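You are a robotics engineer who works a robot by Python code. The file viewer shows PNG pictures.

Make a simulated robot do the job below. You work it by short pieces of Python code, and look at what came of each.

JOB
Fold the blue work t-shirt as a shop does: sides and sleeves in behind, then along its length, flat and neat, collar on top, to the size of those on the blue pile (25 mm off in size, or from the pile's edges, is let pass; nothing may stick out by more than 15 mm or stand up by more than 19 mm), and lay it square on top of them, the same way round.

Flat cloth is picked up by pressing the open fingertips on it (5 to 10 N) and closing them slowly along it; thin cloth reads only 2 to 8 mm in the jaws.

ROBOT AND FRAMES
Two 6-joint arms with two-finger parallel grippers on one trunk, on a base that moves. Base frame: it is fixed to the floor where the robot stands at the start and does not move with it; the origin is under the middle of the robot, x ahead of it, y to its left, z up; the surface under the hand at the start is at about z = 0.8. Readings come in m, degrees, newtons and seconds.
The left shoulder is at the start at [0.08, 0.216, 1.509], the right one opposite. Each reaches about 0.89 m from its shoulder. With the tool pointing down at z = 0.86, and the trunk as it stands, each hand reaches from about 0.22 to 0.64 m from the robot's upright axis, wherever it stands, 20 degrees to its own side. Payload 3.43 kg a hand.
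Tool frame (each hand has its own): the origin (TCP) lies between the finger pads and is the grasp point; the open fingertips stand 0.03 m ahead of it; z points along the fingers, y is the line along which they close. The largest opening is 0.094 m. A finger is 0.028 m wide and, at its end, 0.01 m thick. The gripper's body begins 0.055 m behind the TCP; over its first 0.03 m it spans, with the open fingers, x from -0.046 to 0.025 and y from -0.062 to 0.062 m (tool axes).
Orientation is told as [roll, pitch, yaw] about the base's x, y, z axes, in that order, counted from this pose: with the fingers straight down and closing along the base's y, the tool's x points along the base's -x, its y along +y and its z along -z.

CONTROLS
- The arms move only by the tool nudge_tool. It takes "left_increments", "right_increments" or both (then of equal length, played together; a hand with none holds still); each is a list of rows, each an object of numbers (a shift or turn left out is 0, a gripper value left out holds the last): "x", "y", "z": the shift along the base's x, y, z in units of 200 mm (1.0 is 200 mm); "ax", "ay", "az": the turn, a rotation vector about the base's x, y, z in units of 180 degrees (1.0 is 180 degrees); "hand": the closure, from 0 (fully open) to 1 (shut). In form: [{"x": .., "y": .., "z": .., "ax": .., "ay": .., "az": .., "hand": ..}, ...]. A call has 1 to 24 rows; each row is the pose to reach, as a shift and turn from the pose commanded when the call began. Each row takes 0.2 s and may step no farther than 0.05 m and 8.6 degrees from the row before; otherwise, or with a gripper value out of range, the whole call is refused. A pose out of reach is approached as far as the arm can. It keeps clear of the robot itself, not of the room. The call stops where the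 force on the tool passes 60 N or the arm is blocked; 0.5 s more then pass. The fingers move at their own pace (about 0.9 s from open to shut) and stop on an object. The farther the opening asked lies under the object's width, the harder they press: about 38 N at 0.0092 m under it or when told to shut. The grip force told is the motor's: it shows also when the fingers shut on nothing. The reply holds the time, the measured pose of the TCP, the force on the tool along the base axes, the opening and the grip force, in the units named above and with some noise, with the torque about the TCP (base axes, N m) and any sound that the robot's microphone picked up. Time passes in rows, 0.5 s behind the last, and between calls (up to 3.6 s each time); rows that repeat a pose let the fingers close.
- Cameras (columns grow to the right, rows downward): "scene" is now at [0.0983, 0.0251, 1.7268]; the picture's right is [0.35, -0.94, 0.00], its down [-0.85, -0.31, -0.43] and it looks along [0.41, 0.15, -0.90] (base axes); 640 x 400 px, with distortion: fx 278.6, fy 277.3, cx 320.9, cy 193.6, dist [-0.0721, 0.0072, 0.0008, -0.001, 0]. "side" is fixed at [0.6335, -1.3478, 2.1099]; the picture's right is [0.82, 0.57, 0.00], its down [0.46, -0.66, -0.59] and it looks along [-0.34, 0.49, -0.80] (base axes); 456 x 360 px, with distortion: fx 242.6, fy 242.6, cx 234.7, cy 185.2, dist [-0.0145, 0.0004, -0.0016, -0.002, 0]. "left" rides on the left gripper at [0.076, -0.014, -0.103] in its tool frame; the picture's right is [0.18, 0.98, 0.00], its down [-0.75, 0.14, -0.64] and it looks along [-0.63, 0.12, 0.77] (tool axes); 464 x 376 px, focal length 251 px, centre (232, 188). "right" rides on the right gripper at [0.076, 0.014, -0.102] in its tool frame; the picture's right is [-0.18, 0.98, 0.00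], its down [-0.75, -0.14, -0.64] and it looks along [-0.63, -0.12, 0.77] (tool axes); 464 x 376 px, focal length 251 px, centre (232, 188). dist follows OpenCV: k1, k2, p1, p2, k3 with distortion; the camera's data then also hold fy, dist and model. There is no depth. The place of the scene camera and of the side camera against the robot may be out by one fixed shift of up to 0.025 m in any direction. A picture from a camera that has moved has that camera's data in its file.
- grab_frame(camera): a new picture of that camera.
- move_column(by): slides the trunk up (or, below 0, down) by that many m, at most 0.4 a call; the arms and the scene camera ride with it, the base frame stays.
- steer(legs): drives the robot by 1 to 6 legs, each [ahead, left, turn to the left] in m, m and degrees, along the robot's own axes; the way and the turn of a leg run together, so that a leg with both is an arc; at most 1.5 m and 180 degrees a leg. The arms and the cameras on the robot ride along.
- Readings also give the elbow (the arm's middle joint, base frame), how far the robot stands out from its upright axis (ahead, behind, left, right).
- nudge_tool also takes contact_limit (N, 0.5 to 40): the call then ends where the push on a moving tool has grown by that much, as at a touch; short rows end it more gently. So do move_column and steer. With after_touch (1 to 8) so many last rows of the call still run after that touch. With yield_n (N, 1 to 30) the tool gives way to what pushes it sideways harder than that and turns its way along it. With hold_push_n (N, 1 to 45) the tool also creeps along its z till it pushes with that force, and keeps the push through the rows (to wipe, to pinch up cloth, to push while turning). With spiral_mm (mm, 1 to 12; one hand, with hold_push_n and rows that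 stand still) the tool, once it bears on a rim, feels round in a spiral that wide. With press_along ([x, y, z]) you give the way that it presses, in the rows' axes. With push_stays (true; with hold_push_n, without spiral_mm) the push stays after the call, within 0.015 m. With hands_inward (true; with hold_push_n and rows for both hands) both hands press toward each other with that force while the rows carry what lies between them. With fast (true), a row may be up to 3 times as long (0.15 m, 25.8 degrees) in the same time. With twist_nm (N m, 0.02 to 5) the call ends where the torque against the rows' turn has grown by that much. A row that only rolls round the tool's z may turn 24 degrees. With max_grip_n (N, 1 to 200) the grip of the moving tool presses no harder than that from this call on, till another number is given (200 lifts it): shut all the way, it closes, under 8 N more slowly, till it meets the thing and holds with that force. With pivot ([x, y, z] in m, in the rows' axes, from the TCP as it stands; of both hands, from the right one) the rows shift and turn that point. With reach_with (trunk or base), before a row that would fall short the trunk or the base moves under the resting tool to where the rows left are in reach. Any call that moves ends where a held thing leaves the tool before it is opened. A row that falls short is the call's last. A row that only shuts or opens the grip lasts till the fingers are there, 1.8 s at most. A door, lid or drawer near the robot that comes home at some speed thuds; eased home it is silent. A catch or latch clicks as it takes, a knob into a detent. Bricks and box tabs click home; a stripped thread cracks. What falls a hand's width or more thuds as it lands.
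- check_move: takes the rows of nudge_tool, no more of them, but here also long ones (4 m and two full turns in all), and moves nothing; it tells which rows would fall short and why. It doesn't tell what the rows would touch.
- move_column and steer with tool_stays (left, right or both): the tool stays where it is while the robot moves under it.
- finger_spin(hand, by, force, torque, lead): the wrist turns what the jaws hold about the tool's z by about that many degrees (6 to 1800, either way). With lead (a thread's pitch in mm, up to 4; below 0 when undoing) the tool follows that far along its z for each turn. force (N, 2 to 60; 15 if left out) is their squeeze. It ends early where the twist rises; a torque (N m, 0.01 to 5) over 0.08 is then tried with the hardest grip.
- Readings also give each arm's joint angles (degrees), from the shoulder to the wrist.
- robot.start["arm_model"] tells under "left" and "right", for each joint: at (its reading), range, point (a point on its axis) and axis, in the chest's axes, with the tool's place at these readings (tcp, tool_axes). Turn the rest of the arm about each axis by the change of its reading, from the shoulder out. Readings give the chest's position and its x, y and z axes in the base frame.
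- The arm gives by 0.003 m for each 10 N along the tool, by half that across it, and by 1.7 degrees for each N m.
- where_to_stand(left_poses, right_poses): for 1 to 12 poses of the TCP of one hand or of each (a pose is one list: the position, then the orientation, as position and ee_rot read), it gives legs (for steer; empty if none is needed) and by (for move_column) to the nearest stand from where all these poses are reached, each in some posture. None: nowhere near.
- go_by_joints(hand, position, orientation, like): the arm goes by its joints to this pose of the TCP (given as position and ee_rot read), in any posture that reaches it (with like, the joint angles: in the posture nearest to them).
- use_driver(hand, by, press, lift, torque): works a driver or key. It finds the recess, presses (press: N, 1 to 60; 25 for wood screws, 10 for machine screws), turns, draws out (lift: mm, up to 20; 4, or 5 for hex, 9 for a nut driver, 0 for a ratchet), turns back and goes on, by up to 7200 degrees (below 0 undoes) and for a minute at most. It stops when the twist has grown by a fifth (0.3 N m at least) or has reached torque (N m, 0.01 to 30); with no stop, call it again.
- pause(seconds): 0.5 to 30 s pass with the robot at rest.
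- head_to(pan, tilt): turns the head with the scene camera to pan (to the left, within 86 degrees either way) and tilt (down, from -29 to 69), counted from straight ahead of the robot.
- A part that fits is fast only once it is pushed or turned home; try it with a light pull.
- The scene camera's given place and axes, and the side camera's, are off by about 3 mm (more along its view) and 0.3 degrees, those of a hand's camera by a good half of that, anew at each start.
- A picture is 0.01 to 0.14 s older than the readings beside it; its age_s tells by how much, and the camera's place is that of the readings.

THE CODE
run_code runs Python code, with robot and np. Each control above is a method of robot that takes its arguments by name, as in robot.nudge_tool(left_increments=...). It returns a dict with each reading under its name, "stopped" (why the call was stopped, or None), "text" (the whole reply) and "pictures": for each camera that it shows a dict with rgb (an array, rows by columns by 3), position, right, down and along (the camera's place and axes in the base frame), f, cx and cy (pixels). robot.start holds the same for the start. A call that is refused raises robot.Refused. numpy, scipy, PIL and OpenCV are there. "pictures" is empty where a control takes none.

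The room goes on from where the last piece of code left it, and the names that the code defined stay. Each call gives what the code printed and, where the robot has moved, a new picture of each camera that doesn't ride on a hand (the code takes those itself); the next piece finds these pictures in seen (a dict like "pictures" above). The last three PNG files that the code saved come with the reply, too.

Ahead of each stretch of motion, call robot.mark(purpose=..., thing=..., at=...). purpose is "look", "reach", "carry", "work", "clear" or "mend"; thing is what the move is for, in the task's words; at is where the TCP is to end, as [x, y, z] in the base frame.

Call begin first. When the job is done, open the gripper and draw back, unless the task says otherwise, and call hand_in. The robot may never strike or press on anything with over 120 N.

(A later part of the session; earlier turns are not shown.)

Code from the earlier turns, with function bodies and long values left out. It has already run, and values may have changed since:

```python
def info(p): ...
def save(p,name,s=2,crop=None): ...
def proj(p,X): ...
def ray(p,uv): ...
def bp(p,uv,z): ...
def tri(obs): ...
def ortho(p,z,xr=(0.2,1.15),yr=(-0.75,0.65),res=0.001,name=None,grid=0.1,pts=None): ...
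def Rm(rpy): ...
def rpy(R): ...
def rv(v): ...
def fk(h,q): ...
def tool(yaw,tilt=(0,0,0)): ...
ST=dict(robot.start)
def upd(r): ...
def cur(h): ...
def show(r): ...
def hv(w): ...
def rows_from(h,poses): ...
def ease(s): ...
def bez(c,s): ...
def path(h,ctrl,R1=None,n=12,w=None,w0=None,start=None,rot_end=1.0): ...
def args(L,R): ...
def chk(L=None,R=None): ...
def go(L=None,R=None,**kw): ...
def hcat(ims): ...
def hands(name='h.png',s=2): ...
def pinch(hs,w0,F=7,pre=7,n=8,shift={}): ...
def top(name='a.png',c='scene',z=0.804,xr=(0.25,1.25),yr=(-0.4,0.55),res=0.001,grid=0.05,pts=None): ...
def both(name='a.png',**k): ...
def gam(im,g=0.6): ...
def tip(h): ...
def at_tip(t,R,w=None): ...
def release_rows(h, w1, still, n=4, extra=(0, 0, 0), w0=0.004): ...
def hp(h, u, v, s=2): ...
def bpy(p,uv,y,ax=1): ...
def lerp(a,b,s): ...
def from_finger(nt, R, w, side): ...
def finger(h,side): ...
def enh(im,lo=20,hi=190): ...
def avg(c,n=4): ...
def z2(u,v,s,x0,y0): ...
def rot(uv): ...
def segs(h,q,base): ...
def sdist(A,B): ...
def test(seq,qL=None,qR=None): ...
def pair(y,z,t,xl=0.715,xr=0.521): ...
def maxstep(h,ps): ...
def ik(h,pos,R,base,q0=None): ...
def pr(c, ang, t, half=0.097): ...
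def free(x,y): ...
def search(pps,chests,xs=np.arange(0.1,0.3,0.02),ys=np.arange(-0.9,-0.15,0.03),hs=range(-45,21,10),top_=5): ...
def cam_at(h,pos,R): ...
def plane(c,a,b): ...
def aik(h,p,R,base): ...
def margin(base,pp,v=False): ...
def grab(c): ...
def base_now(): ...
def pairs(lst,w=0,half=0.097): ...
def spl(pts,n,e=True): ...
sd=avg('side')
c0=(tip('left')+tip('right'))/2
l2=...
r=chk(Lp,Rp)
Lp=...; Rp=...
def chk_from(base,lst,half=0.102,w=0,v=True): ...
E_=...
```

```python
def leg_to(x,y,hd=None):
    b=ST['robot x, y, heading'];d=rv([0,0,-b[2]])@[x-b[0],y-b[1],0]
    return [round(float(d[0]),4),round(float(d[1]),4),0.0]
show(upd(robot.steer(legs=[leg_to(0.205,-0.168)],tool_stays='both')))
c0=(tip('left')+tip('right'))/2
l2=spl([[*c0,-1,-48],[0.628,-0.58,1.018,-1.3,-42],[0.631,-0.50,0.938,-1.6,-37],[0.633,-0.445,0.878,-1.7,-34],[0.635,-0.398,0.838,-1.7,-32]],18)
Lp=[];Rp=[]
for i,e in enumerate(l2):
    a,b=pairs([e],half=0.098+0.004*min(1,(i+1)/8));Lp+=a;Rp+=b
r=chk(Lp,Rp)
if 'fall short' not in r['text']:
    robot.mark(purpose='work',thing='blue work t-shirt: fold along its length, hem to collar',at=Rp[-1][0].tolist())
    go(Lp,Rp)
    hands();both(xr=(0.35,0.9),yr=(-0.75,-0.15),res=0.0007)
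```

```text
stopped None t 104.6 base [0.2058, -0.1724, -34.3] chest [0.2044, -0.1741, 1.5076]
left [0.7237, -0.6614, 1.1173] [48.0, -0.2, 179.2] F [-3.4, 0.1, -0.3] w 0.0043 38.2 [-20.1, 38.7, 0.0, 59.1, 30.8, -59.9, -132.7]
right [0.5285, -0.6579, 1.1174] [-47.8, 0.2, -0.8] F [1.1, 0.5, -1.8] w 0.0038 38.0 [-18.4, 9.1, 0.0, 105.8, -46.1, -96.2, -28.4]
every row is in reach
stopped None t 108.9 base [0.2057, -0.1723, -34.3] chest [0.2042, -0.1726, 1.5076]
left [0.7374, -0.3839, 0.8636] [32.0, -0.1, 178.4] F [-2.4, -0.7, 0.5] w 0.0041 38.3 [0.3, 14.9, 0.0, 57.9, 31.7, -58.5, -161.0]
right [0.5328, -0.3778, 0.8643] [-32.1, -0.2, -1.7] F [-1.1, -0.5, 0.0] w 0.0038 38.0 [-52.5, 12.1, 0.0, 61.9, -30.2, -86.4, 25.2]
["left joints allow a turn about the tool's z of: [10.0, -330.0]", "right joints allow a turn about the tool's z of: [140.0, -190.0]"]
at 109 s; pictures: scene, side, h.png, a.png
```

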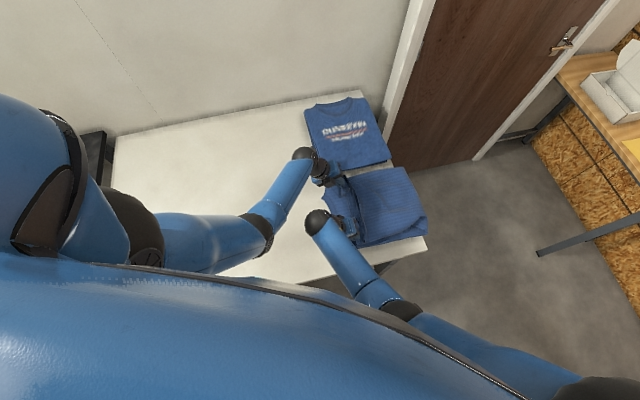

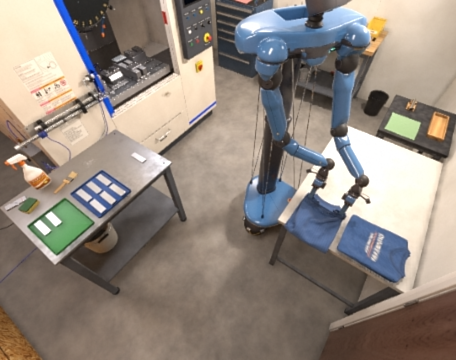

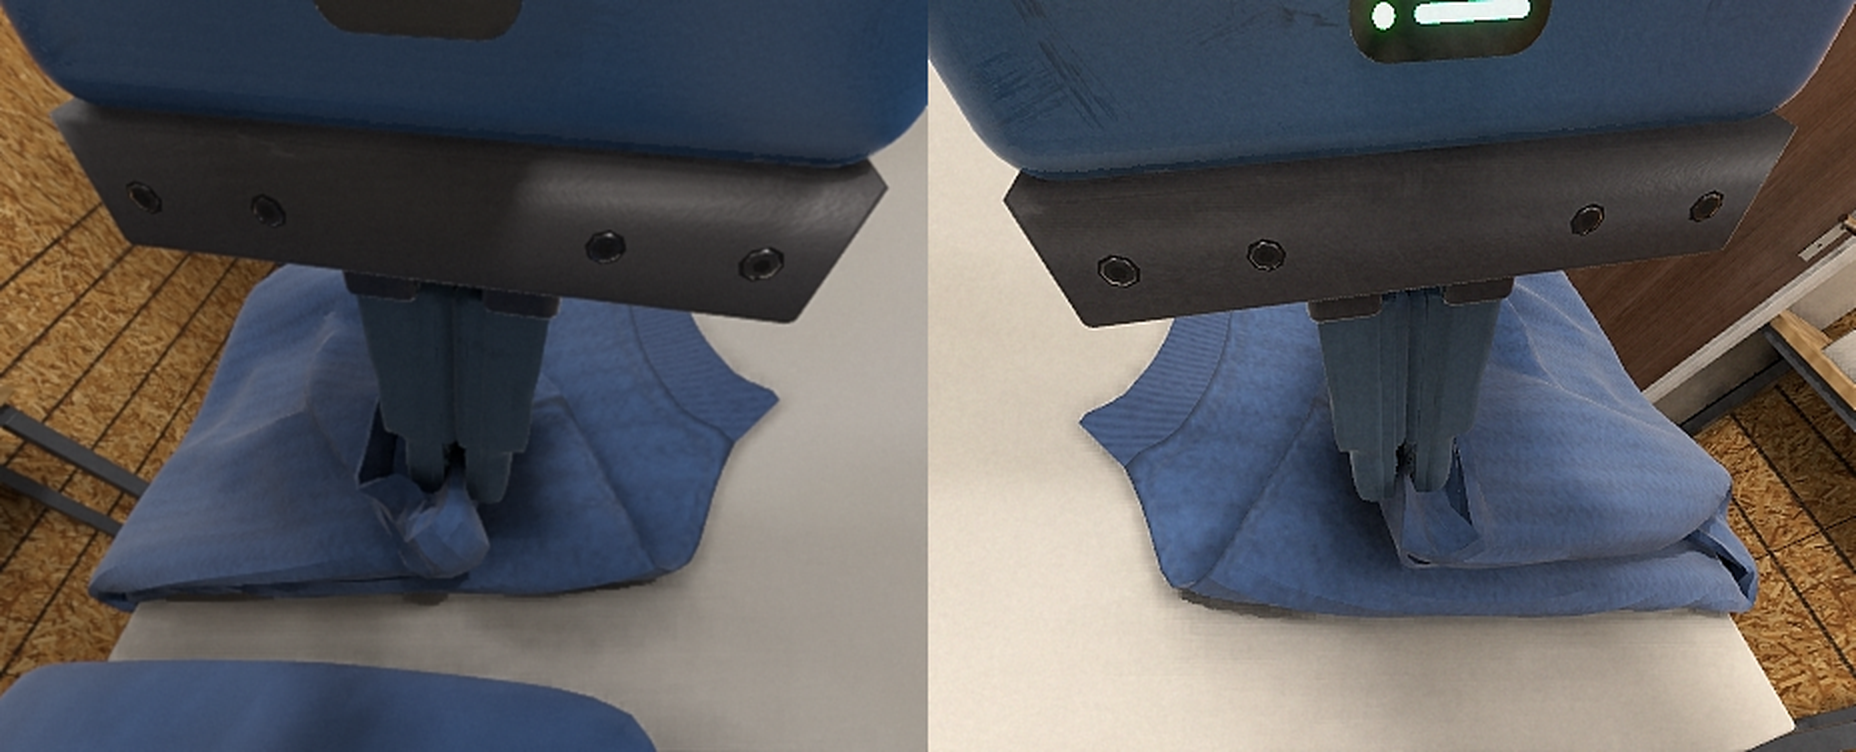

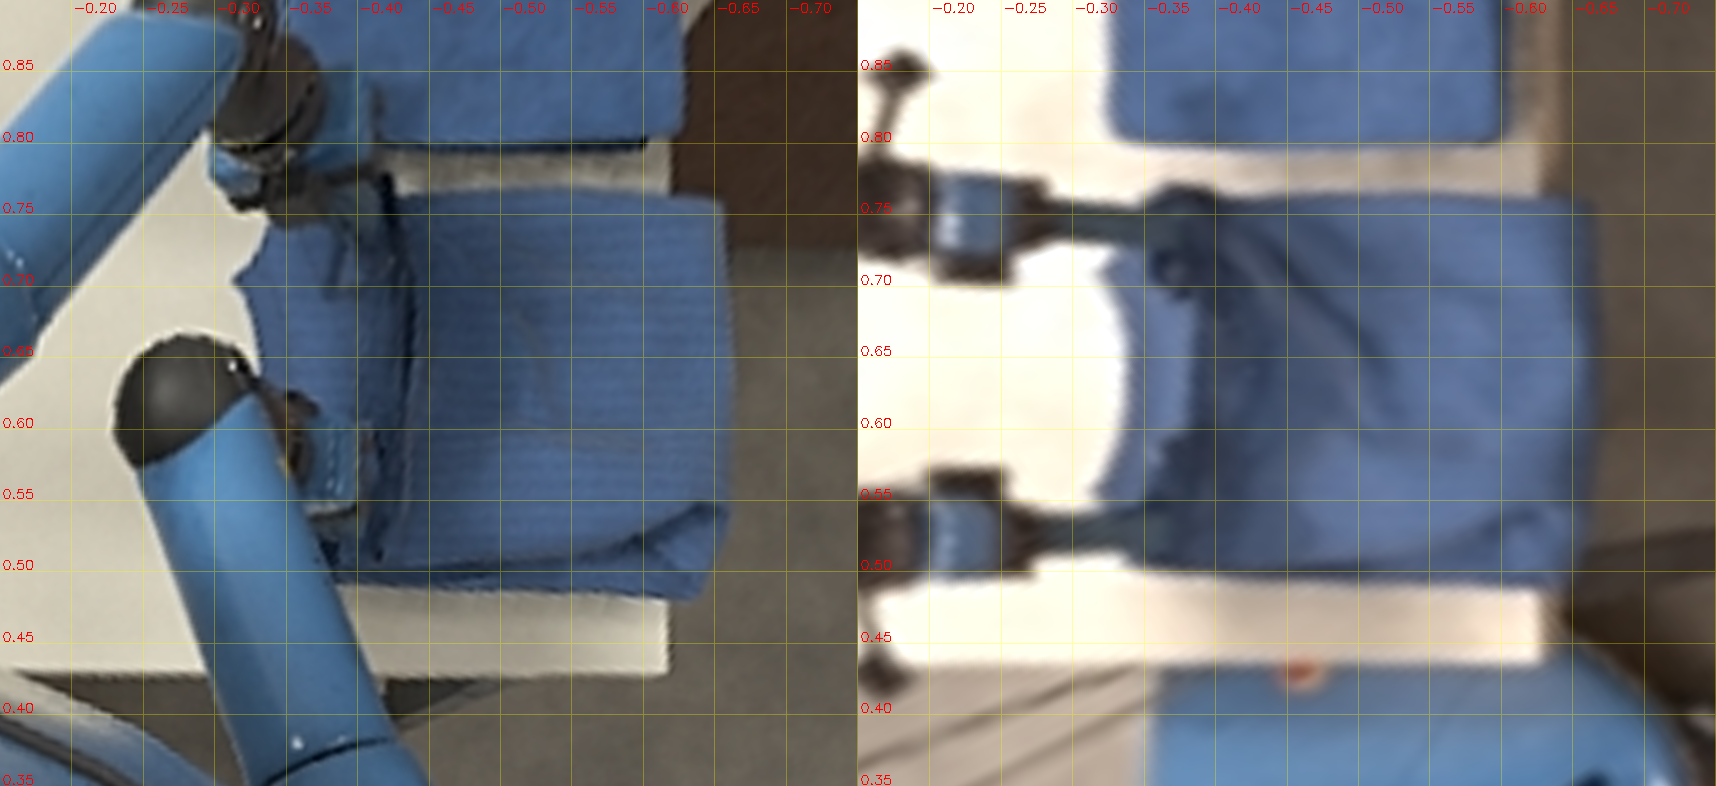

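```python
a=avg('left');b=avg('right');sc=avg('scene');sd=avg('side')
save(enh(b['rgb'][::-1,::-1],5,170),'a.png',6,(180,120,450,340))
save(enh(a['rgb'][::-1,::-1],5,150),'b.png',6,(25,120,295,340))
save(hcat([enh(sc['rgb'],10,160)[150:260,315:440],enh(sd['rgb'],20,200)[165:275,275:365]]),'c.png',9)
```

```text
at 109 s; pictures: a.png, b.png, c.png
```

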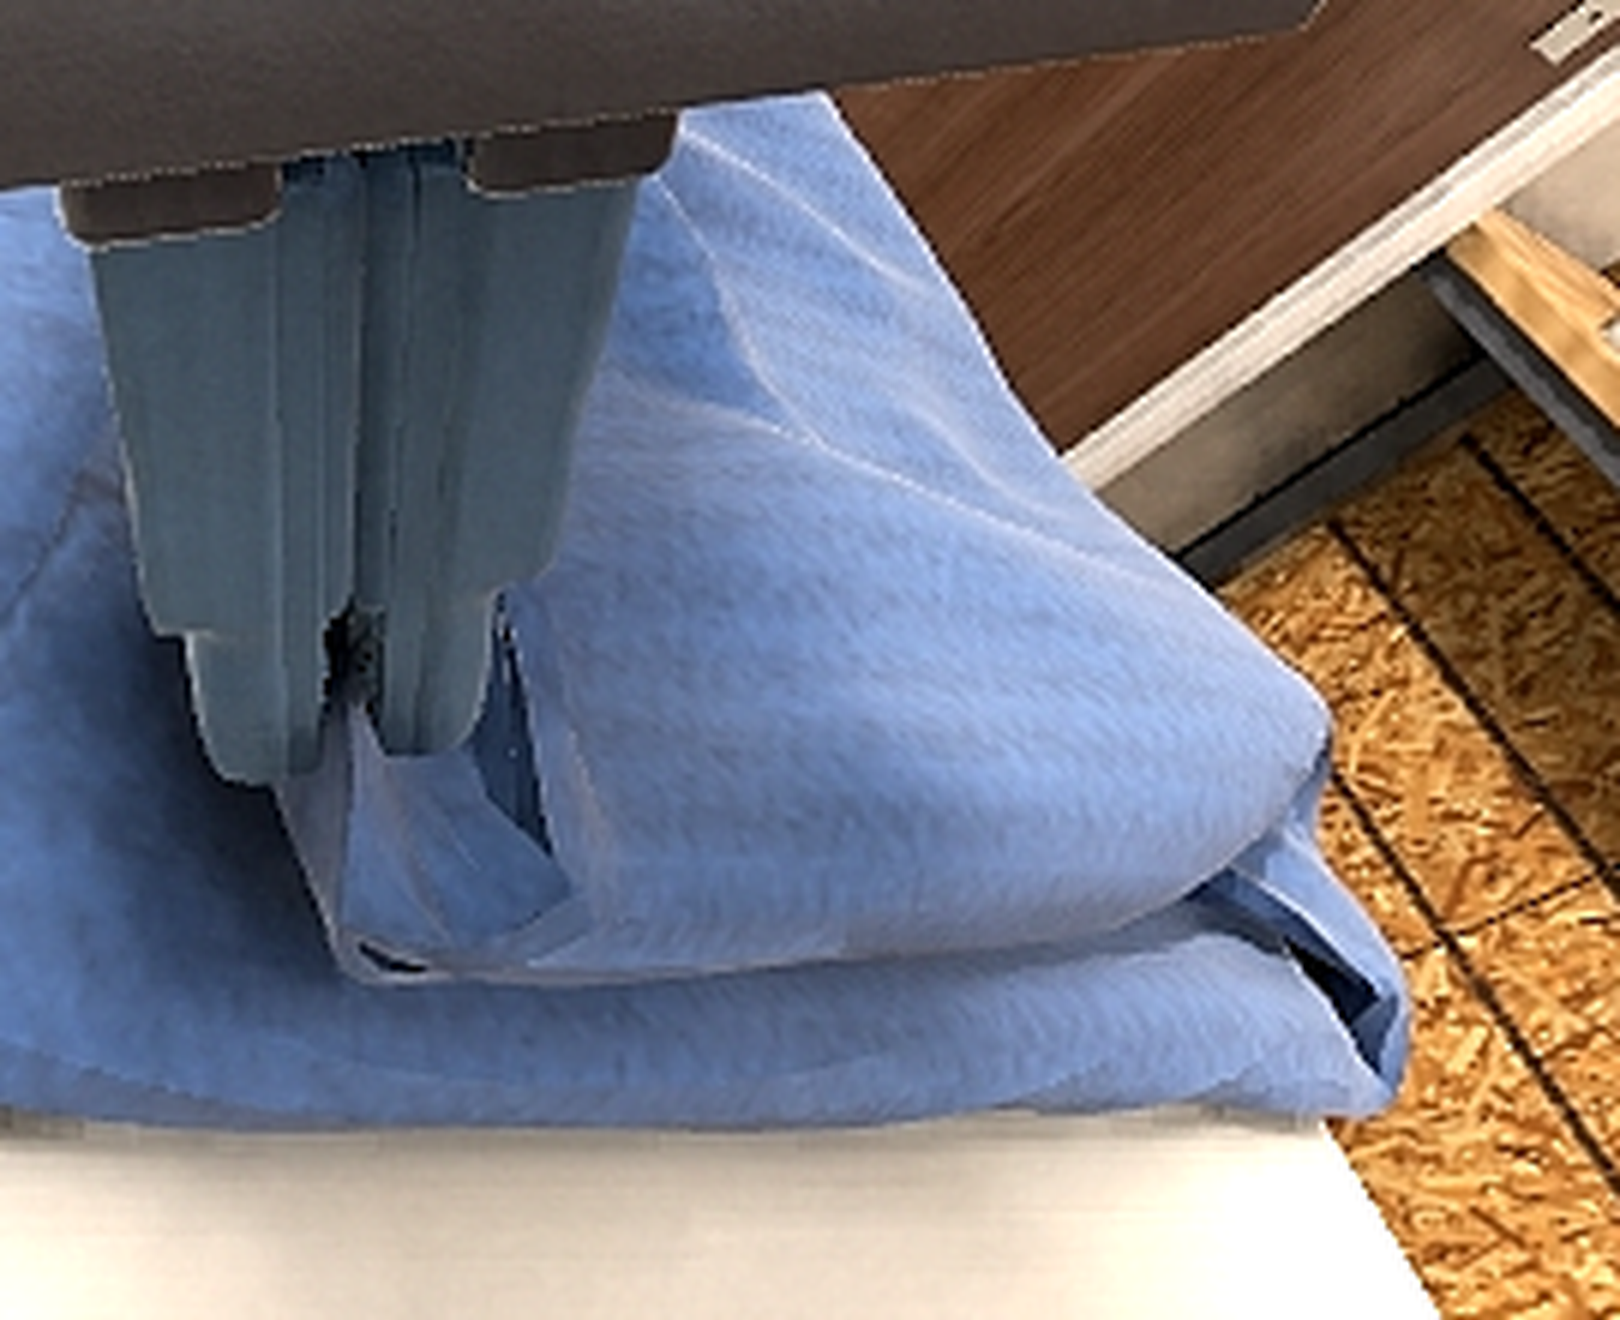

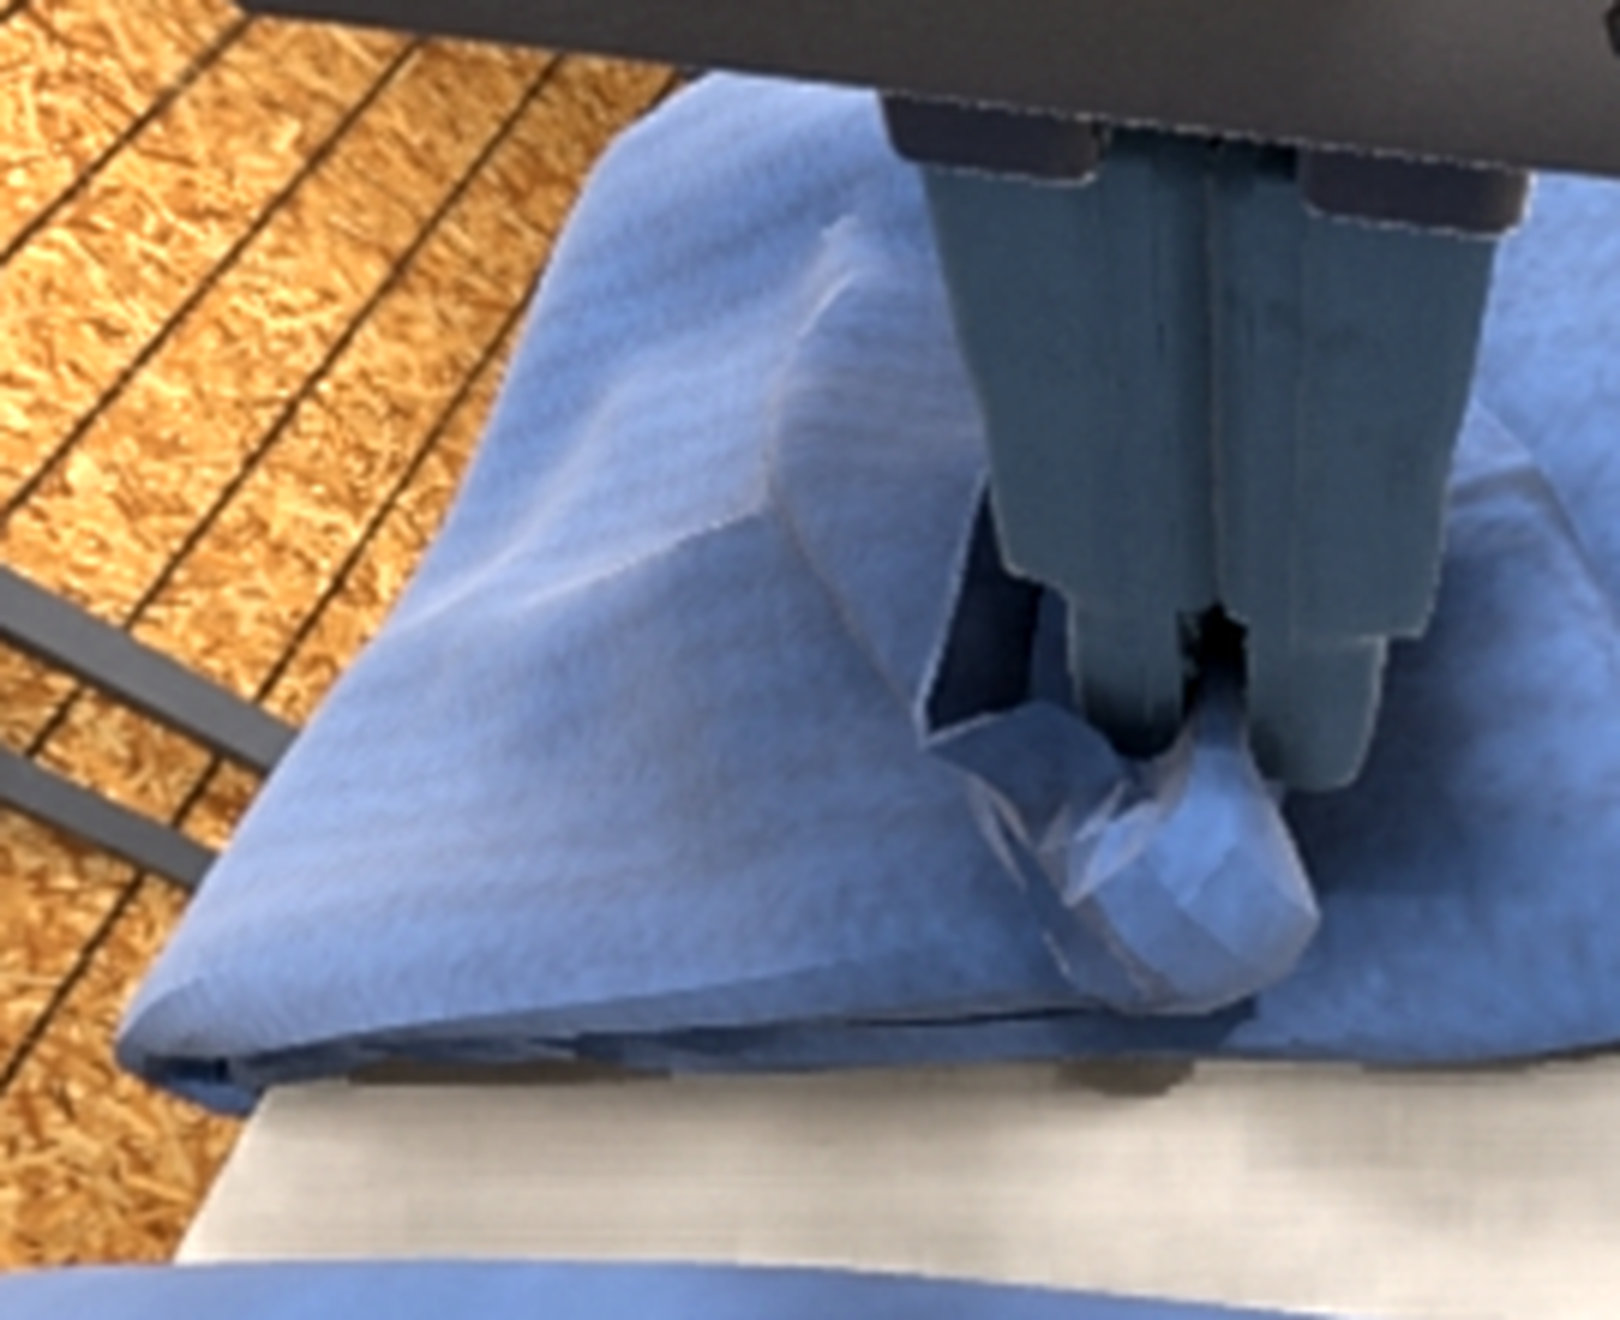

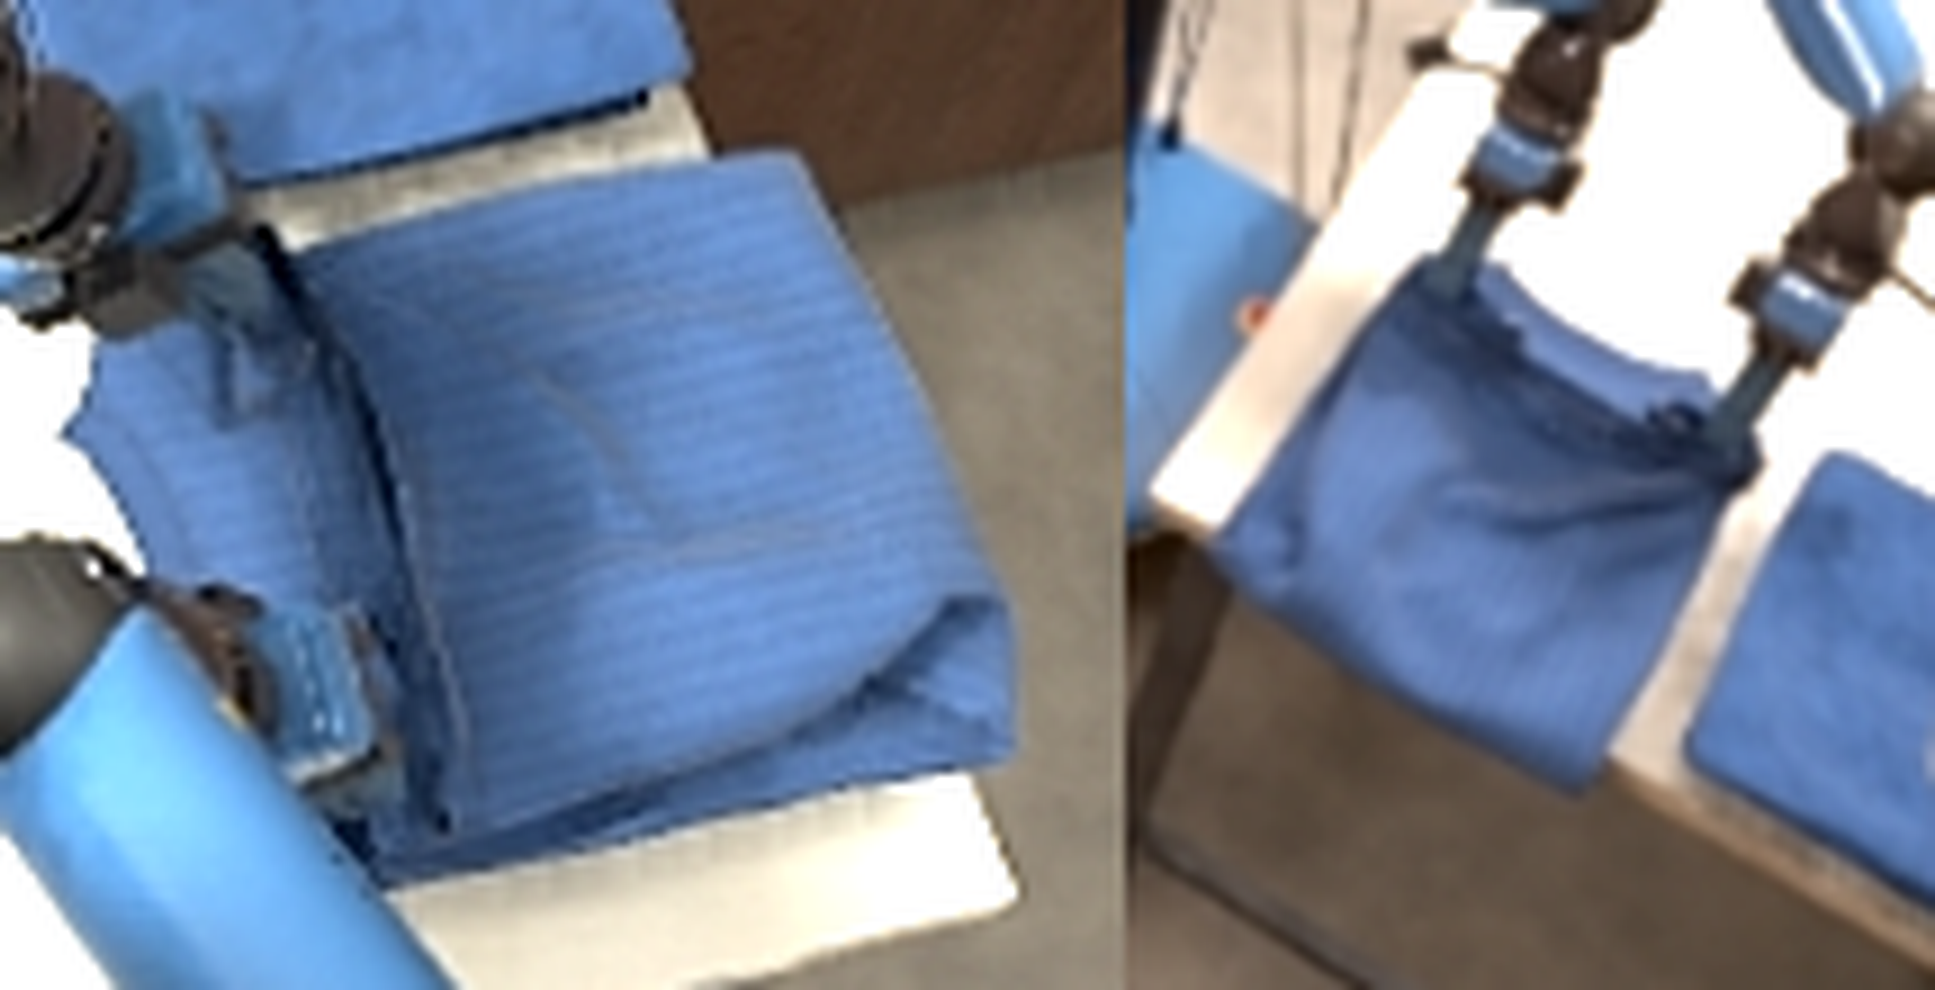

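```python
# fix the scene camera on the table's corner
cs=bp(sc,z2(1018,898,9,315,150),0.8);print('table corner by scene',cs.round(3),' by right',bp(b,rot(((1795-928+.5)/2-.5,(729+.5)/2-.5)),0.8).round(3))
sc2=dict(sc);sc2['position']=sc['position']+(np.array([0.437,-0.626,0.8])-cs)
for k,(u,v) in {'top corner':((1330,735),(955,602)),'inner':((1200,882),(872,685)),'bottom corner':((1398,1095),(1012,760)),'hem corner':((570,895),(447,830)),'wrinkle':((825,447),(668,548))}.items():
    X,e=tri([(b,rot(z2(*u,6,180,120))),(sc2,z2(*v,9,315,150))]);print(k,X.round(3),e)
for k,(u,v) in {'far corner':((120,1050),(795,152)),'far hem':((922,740),(262,232)),'wrinkle':((768,505),(540,378))}.items():
    X,e=tri([(a,rot(z2(*u,6,25,120))),(sc2,z2(*v,9,315,150))]);print(k,X.round(3),e)
print('neck',bp(a,hp('left',779,399),0.804).round(3),bp(b,hp('right',1079,421),0.804).round(3),'shoulders',bp(a,hp('left',690,565),0.807).round(3),bp(b,hp('right',1172,585),0.807).round(3))
```

```text
table corner by scene [ 0.429 -0.619  0.8  ]  by right [ 0.437 -0.626  0.8  ]
top corner [ 0.545 -0.631  0.839] [array([-0.3, -0.6]), array([-0.1, -0.2])]
inner [ 0.526 -0.596  0.818] [array([0.3, 0.6]), array([0.1, 0.2])]
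bottom corner [ 0.488 -0.642  0.809] [array([-0.8, -1.8]), array([-0.2, -0.5])]
hem corner [ 0.506 -0.414  0.844] [array([0.4, 0.9]), array([0.1, 0.1])]
wrinkle [ 0.6   -0.534  0.827] [array([-1.6, -2.3]), array([-0.6, -0.6])]
far corner [ 0.76  -0.657  0.814] [array([ 0.4, -0.2]), array([-0. ,  0.1])]
far hem [ 0.755 -0.416  0.859] [array([-3.2,  1.2]), array([ 0.3, -0.4])]
wrinkle [ 0.68  -0.512  0.827] [array([-0.5,  0.1]), array([ 0.1, -0.1])]
neck [ 0.712 -0.316  0.804] [ 0.555 -0.313  0.804] shoulders [ 0.76  -0.346  0.807] [ 0.507 -0.34   0.807]
at 109 s; pictures: none, as the robot has not moved
```

```python
c0=(tip('left')+tip('right'))/2
l2=spl([[*c0,-1.7,-32],[0.633,-0.445,0.89,-1.7,-34],[0.630,-0.52,0.99,-1.6,-40],[0.627,-0.60,1.10,-1.5,-52],[0.624,-0.66,1.165,-1.5,-60]],18)
Lp,Rp=pairs(l2,half=0.102)
print([round(margin(base_now(),pr(*e,0.102))) for e in l2],maxstep('left',Lp))
r=chk(Lp,Rp)
if 'fall short' not in r['text']:
    robot.mark(purpose='mend',thing='blue work t-shirt: tuck at the near corner of the fold',at=Rp[-1][0].tolist())
    go(Lp,Rp)
    hands();sc=avg('scene');sd=avg('side')
    save(hcat([enh(sc['rgb'],10,160)[120:260,315:470],enh(sd['rgb'],10,170)[150:290,270:375]]),'c.png',7)
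```

```text
[13, 15, 15, 15, 16, 17, 15, 13, 12, 11, 11, 11, 11, 12, 13, 14, 15, 16] (np.float64(0.0282), np.float64(2.57))
every row is in reach
stopped None t 113.1 base [0.2057, -0.1723, -34.3] chest [0.204, -0.1731, 1.5076]
left [0.726, -0.6377, 1.1802] [60.2, 0.0, 178.3] F [-3.1, 0.4, 0.2] w 0.0041 37.9 [-16.7, 32.5, 0.0, 75.0, 40.1, -61.4, -135.0]
right [0.5236, -0.6318, 1.1799] [-59.9, 0.3, -1.6] F [0.6, 0.1, -2.7] w 0.0038 37.9 [-25.6, 8.8, 0.0, 111.4, -60.5, -99.3, -29.9]
["left joints allow a turn about the tool's z of: [30.0, -300.0]", "right joints allow a turn about the tool's z of: [200.0, -140.0]"]
at 114 s; pictures: scene, side, h.png, c.png
```

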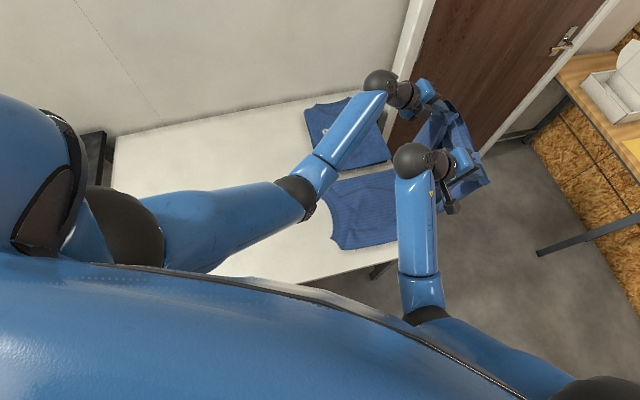

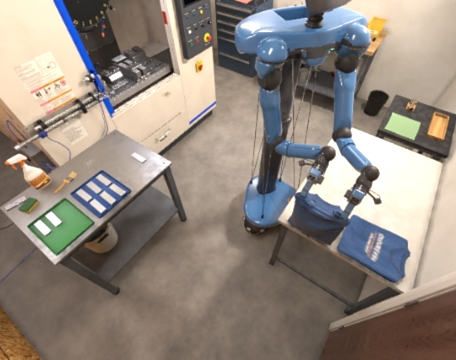

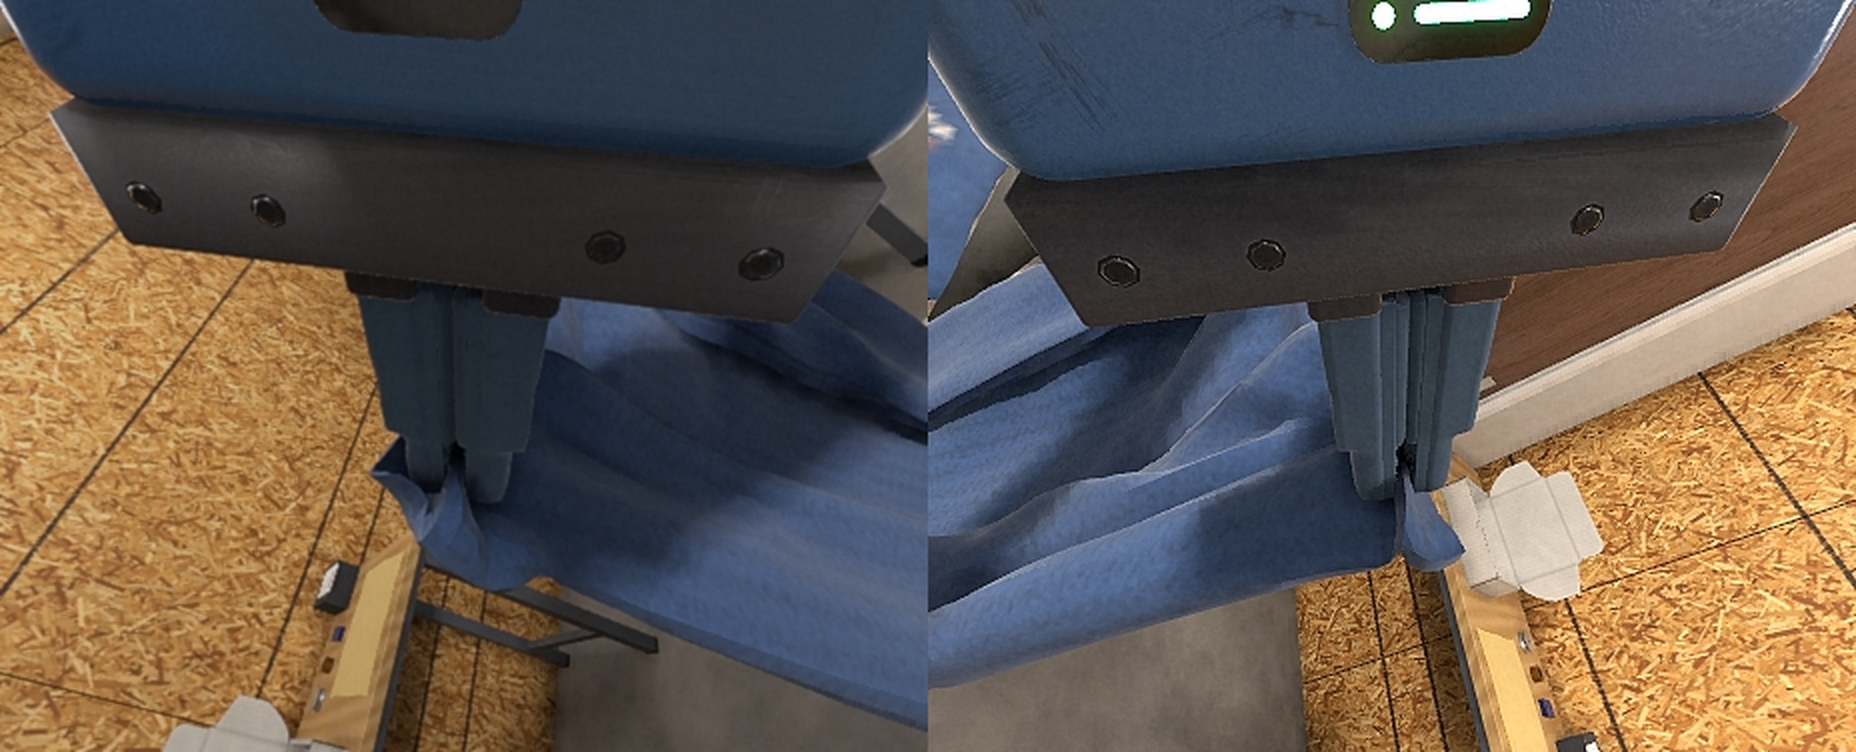

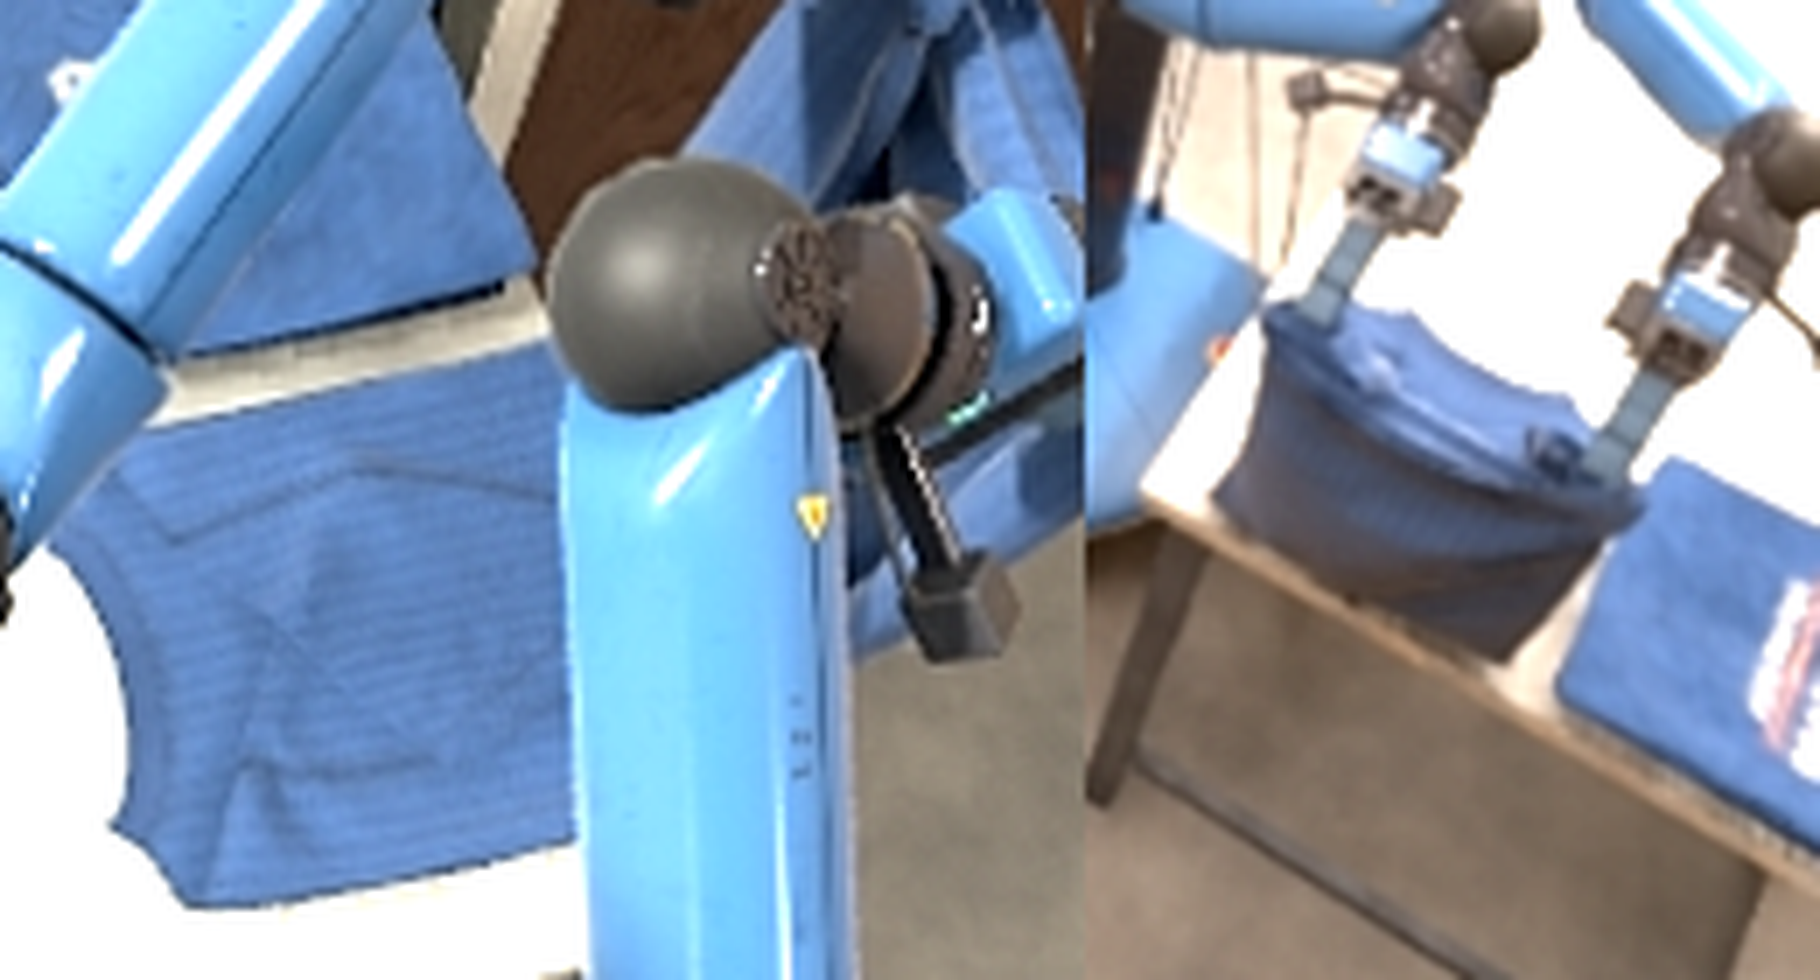

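```python
c0=(tip('left')+tip('right'))/2
l2=spl([[*c0,-1.5,-60],[0.623,-0.65,1.11,-1.5,-53],[0.624,-0.62,1.045,-1.5,-45],[0.625,-0.59,1.01,-1.5,-41]],12)
Lp,Rp=pairs(l2,half=0.102)
r=chk(Lp,Rp)
if 'fall short' not in r['text']:
    robot.mark(purpose='work',thing='blue work t-shirt: fold along its length, hem to collar',at=[0.531,-0.394,0.863])
    go(Lp,Rp)
    hands();sc=avg('scene');sd=avg('side')
    save(hcat([enh(sc['rgb'],10,160)[120:260,315:470],enh(sd['rgb'],10,170)[150:290,270:375]]),'c.png',7)
```

```text
every row is in reach
stopped None t 116.6 base [0.2057, -0.1723, -34.3] chest [0.204, -0.1725, 1.5076]
left [0.7281, -0.5715, 1.0323] [40.8, 0.0, 178.4] F [-2.3, -1.2, 0.4] w 0.0041 38.3 [-15.2, 28.3, 0.0, 65.0, 29.1, -63.9, -138.1]
right [0.5225, -0.5676, 1.0322] [-41.2, -0.3, -1.7] F [1.0, 0.1, -1.7] w 0.0038 37.8 [-28.7, 3.9, 0.0, 99.6, -41.4, -97.3, -11.6]
["left joints allow a turn about the tool's z of: [30.0, -310.0]", "right joints allow a turn about the tool's z of: [180.0, -160.0]"]
at 117 s; pictures: scene, side, h.png, c.png
```

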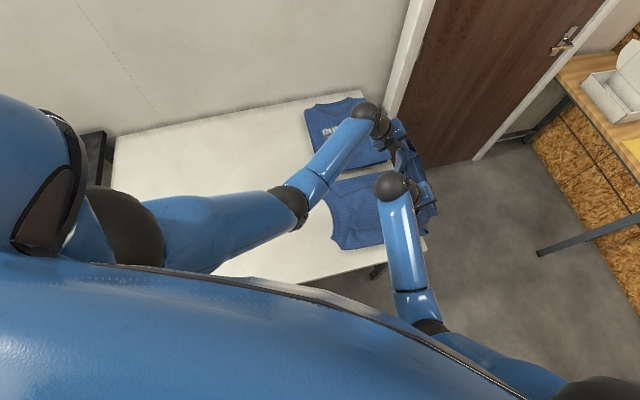

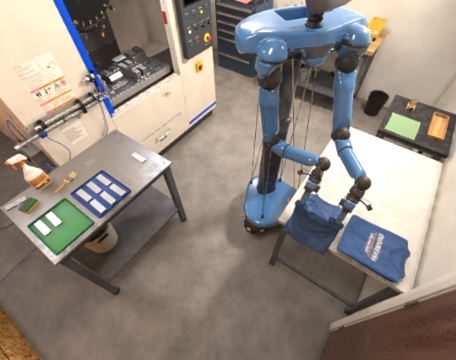

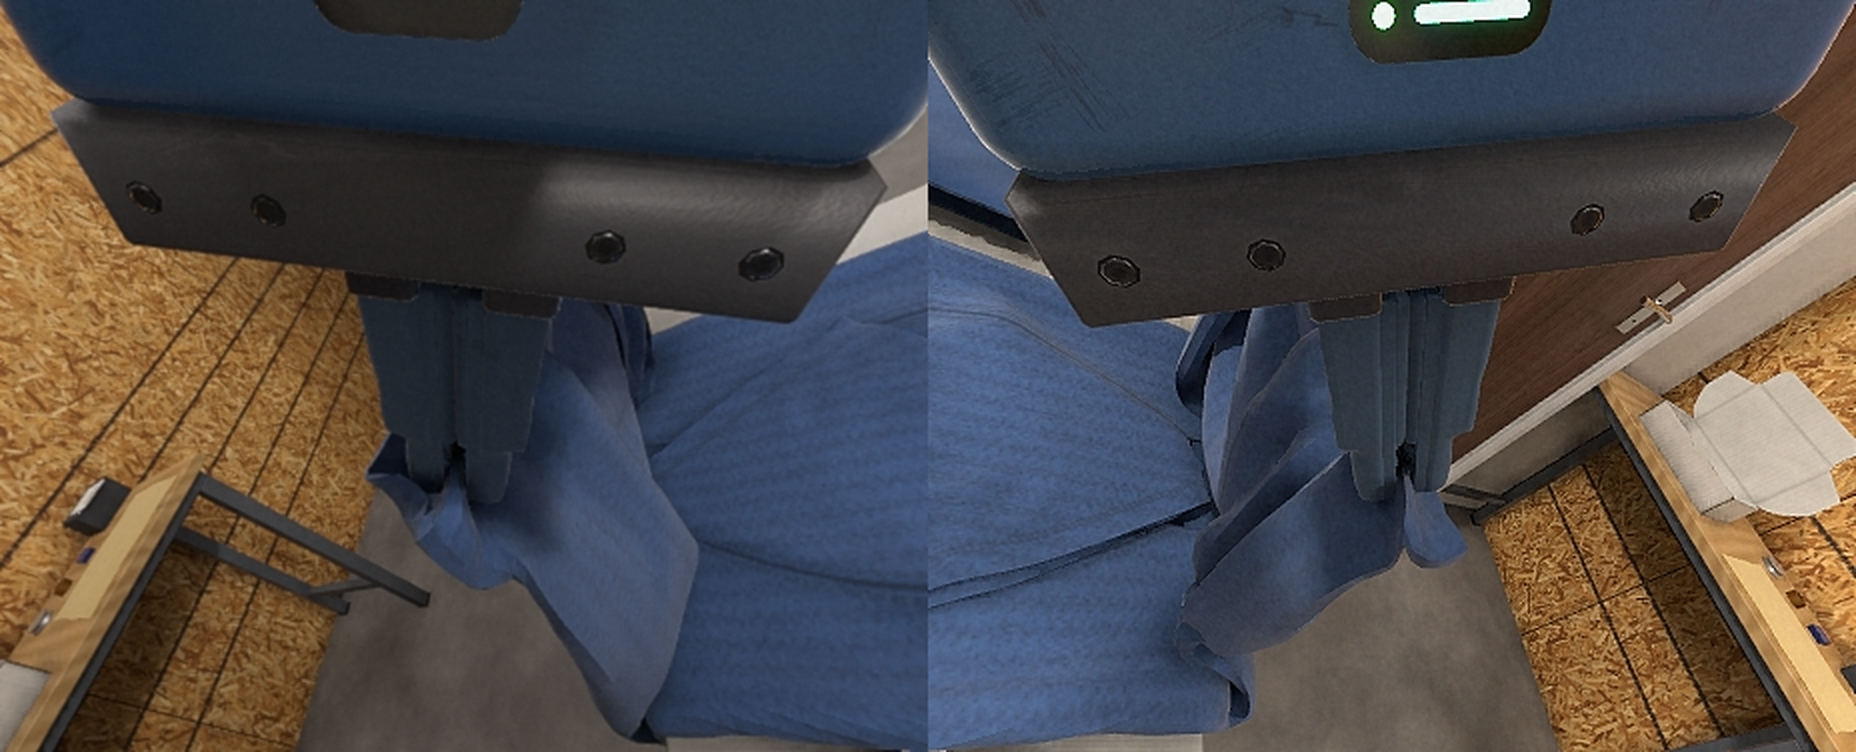

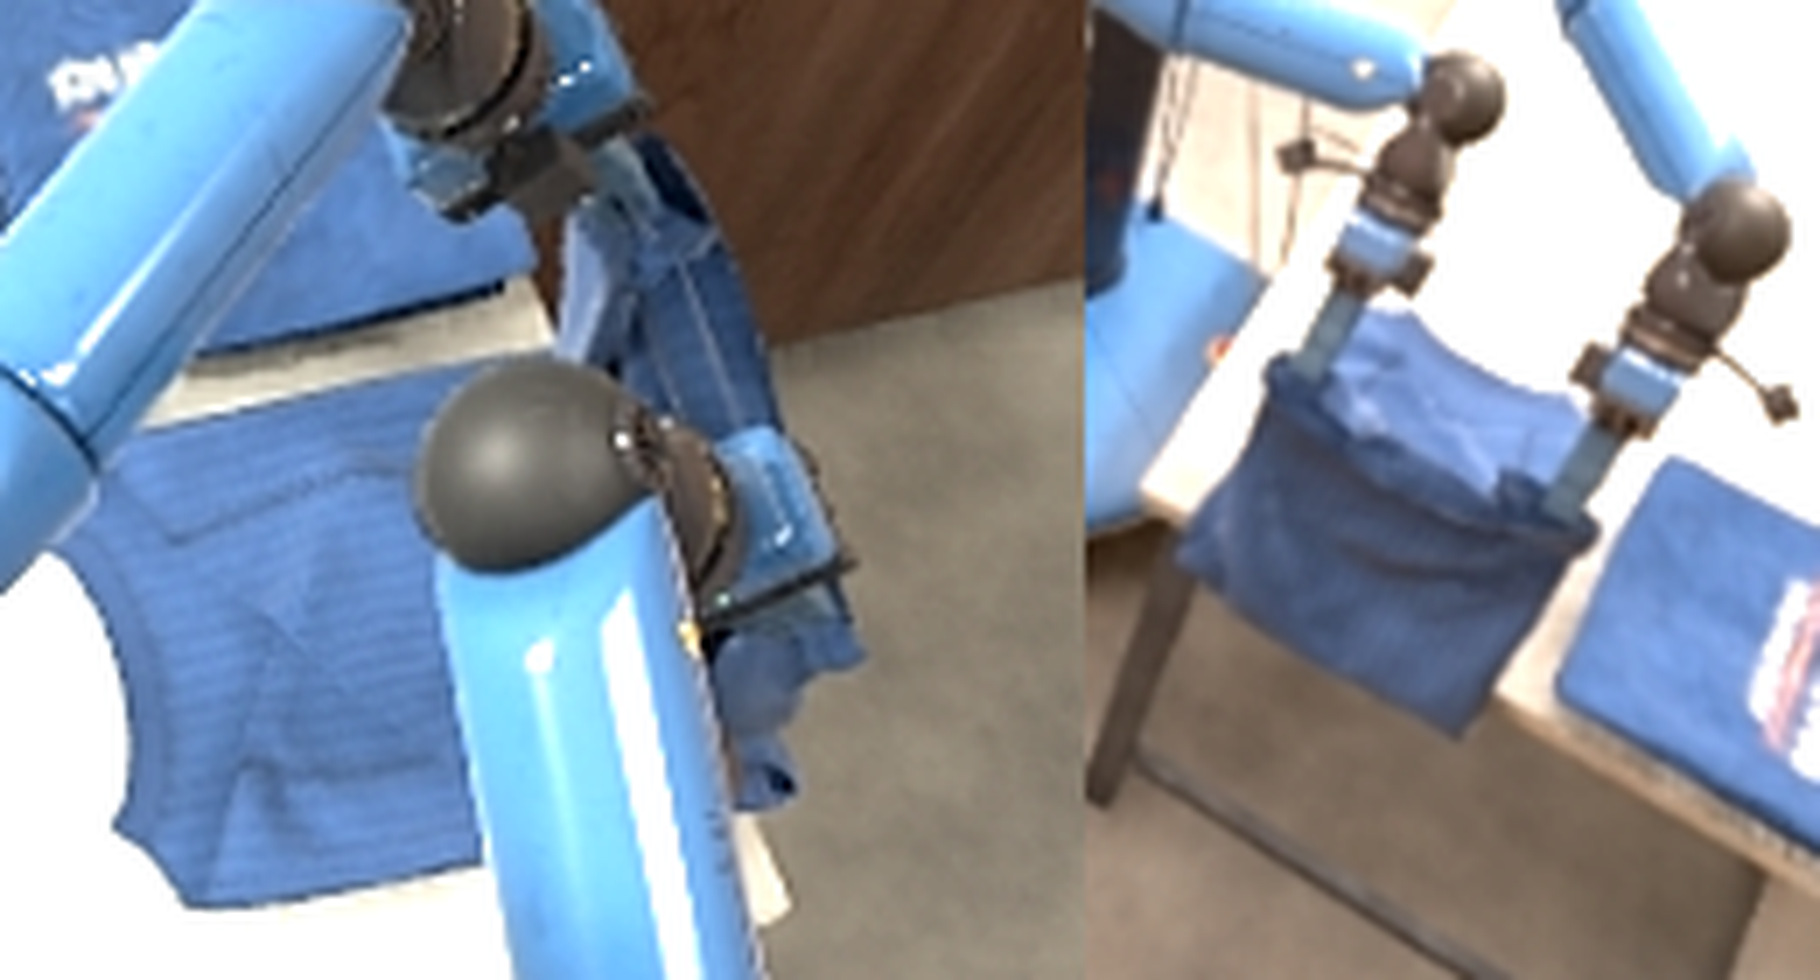

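```python
c0=(tip('left')+tip('right'))/2
l2=spl([[*c0,-1.5,-41],[0.627,-0.515,0.936,-1.5,-37],[0.629,-0.455,0.875,-1.5,-34],[0.631,-0.410,0.836,-1.5,-32]],12)
Lp,Rp=pairs(l2,half=0.103)
r=chk(Lp,Rp)
if 'fall short' not in r['text']:
    go(Lp,Rp)
    hands();sc=avg('scene');sd=avg('side')
    save(hcat([enh(sc['rgb'],10,160)[150:260,315:440],enh(sd['rgb'],20,200)[165:275,275:365]]),'c.png',9)
    both(xr=(0.35,0.9),yr=(-0.75,-0.15),res=0.0007)
```

```text
every row is in reach
stopped None t 119.9 base [0.2057, -0.1723, -34.3] chest [0.2042, -0.1725, 1.5077]
left [0.7348, -0.3969, 0.8622] [32.0, 0.2, 178.9] F [-1.5, -0.4, 0.8] w 0.0041 37.8 [-1.5, 15.8, 0.0, 56.4, 31.3, -56.6, -159.3]
right [0.5289, -0.3909, 0.862] [-31.7, -0.1, -1.4] F [1.0, -0.5, -0.1] w 0.0038 38.2 [-50.7, 10.6, 0.0, 63.6, -30.2, -85.5, 23.3]
["left joints allow a turn about the tool's z of: [10.0, -330.0]", "right joints allow a turn about the tool's z of: [150.0, -190.0]"]
at 120 s; pictures: scene, side, h.png, c.png, a.png
```

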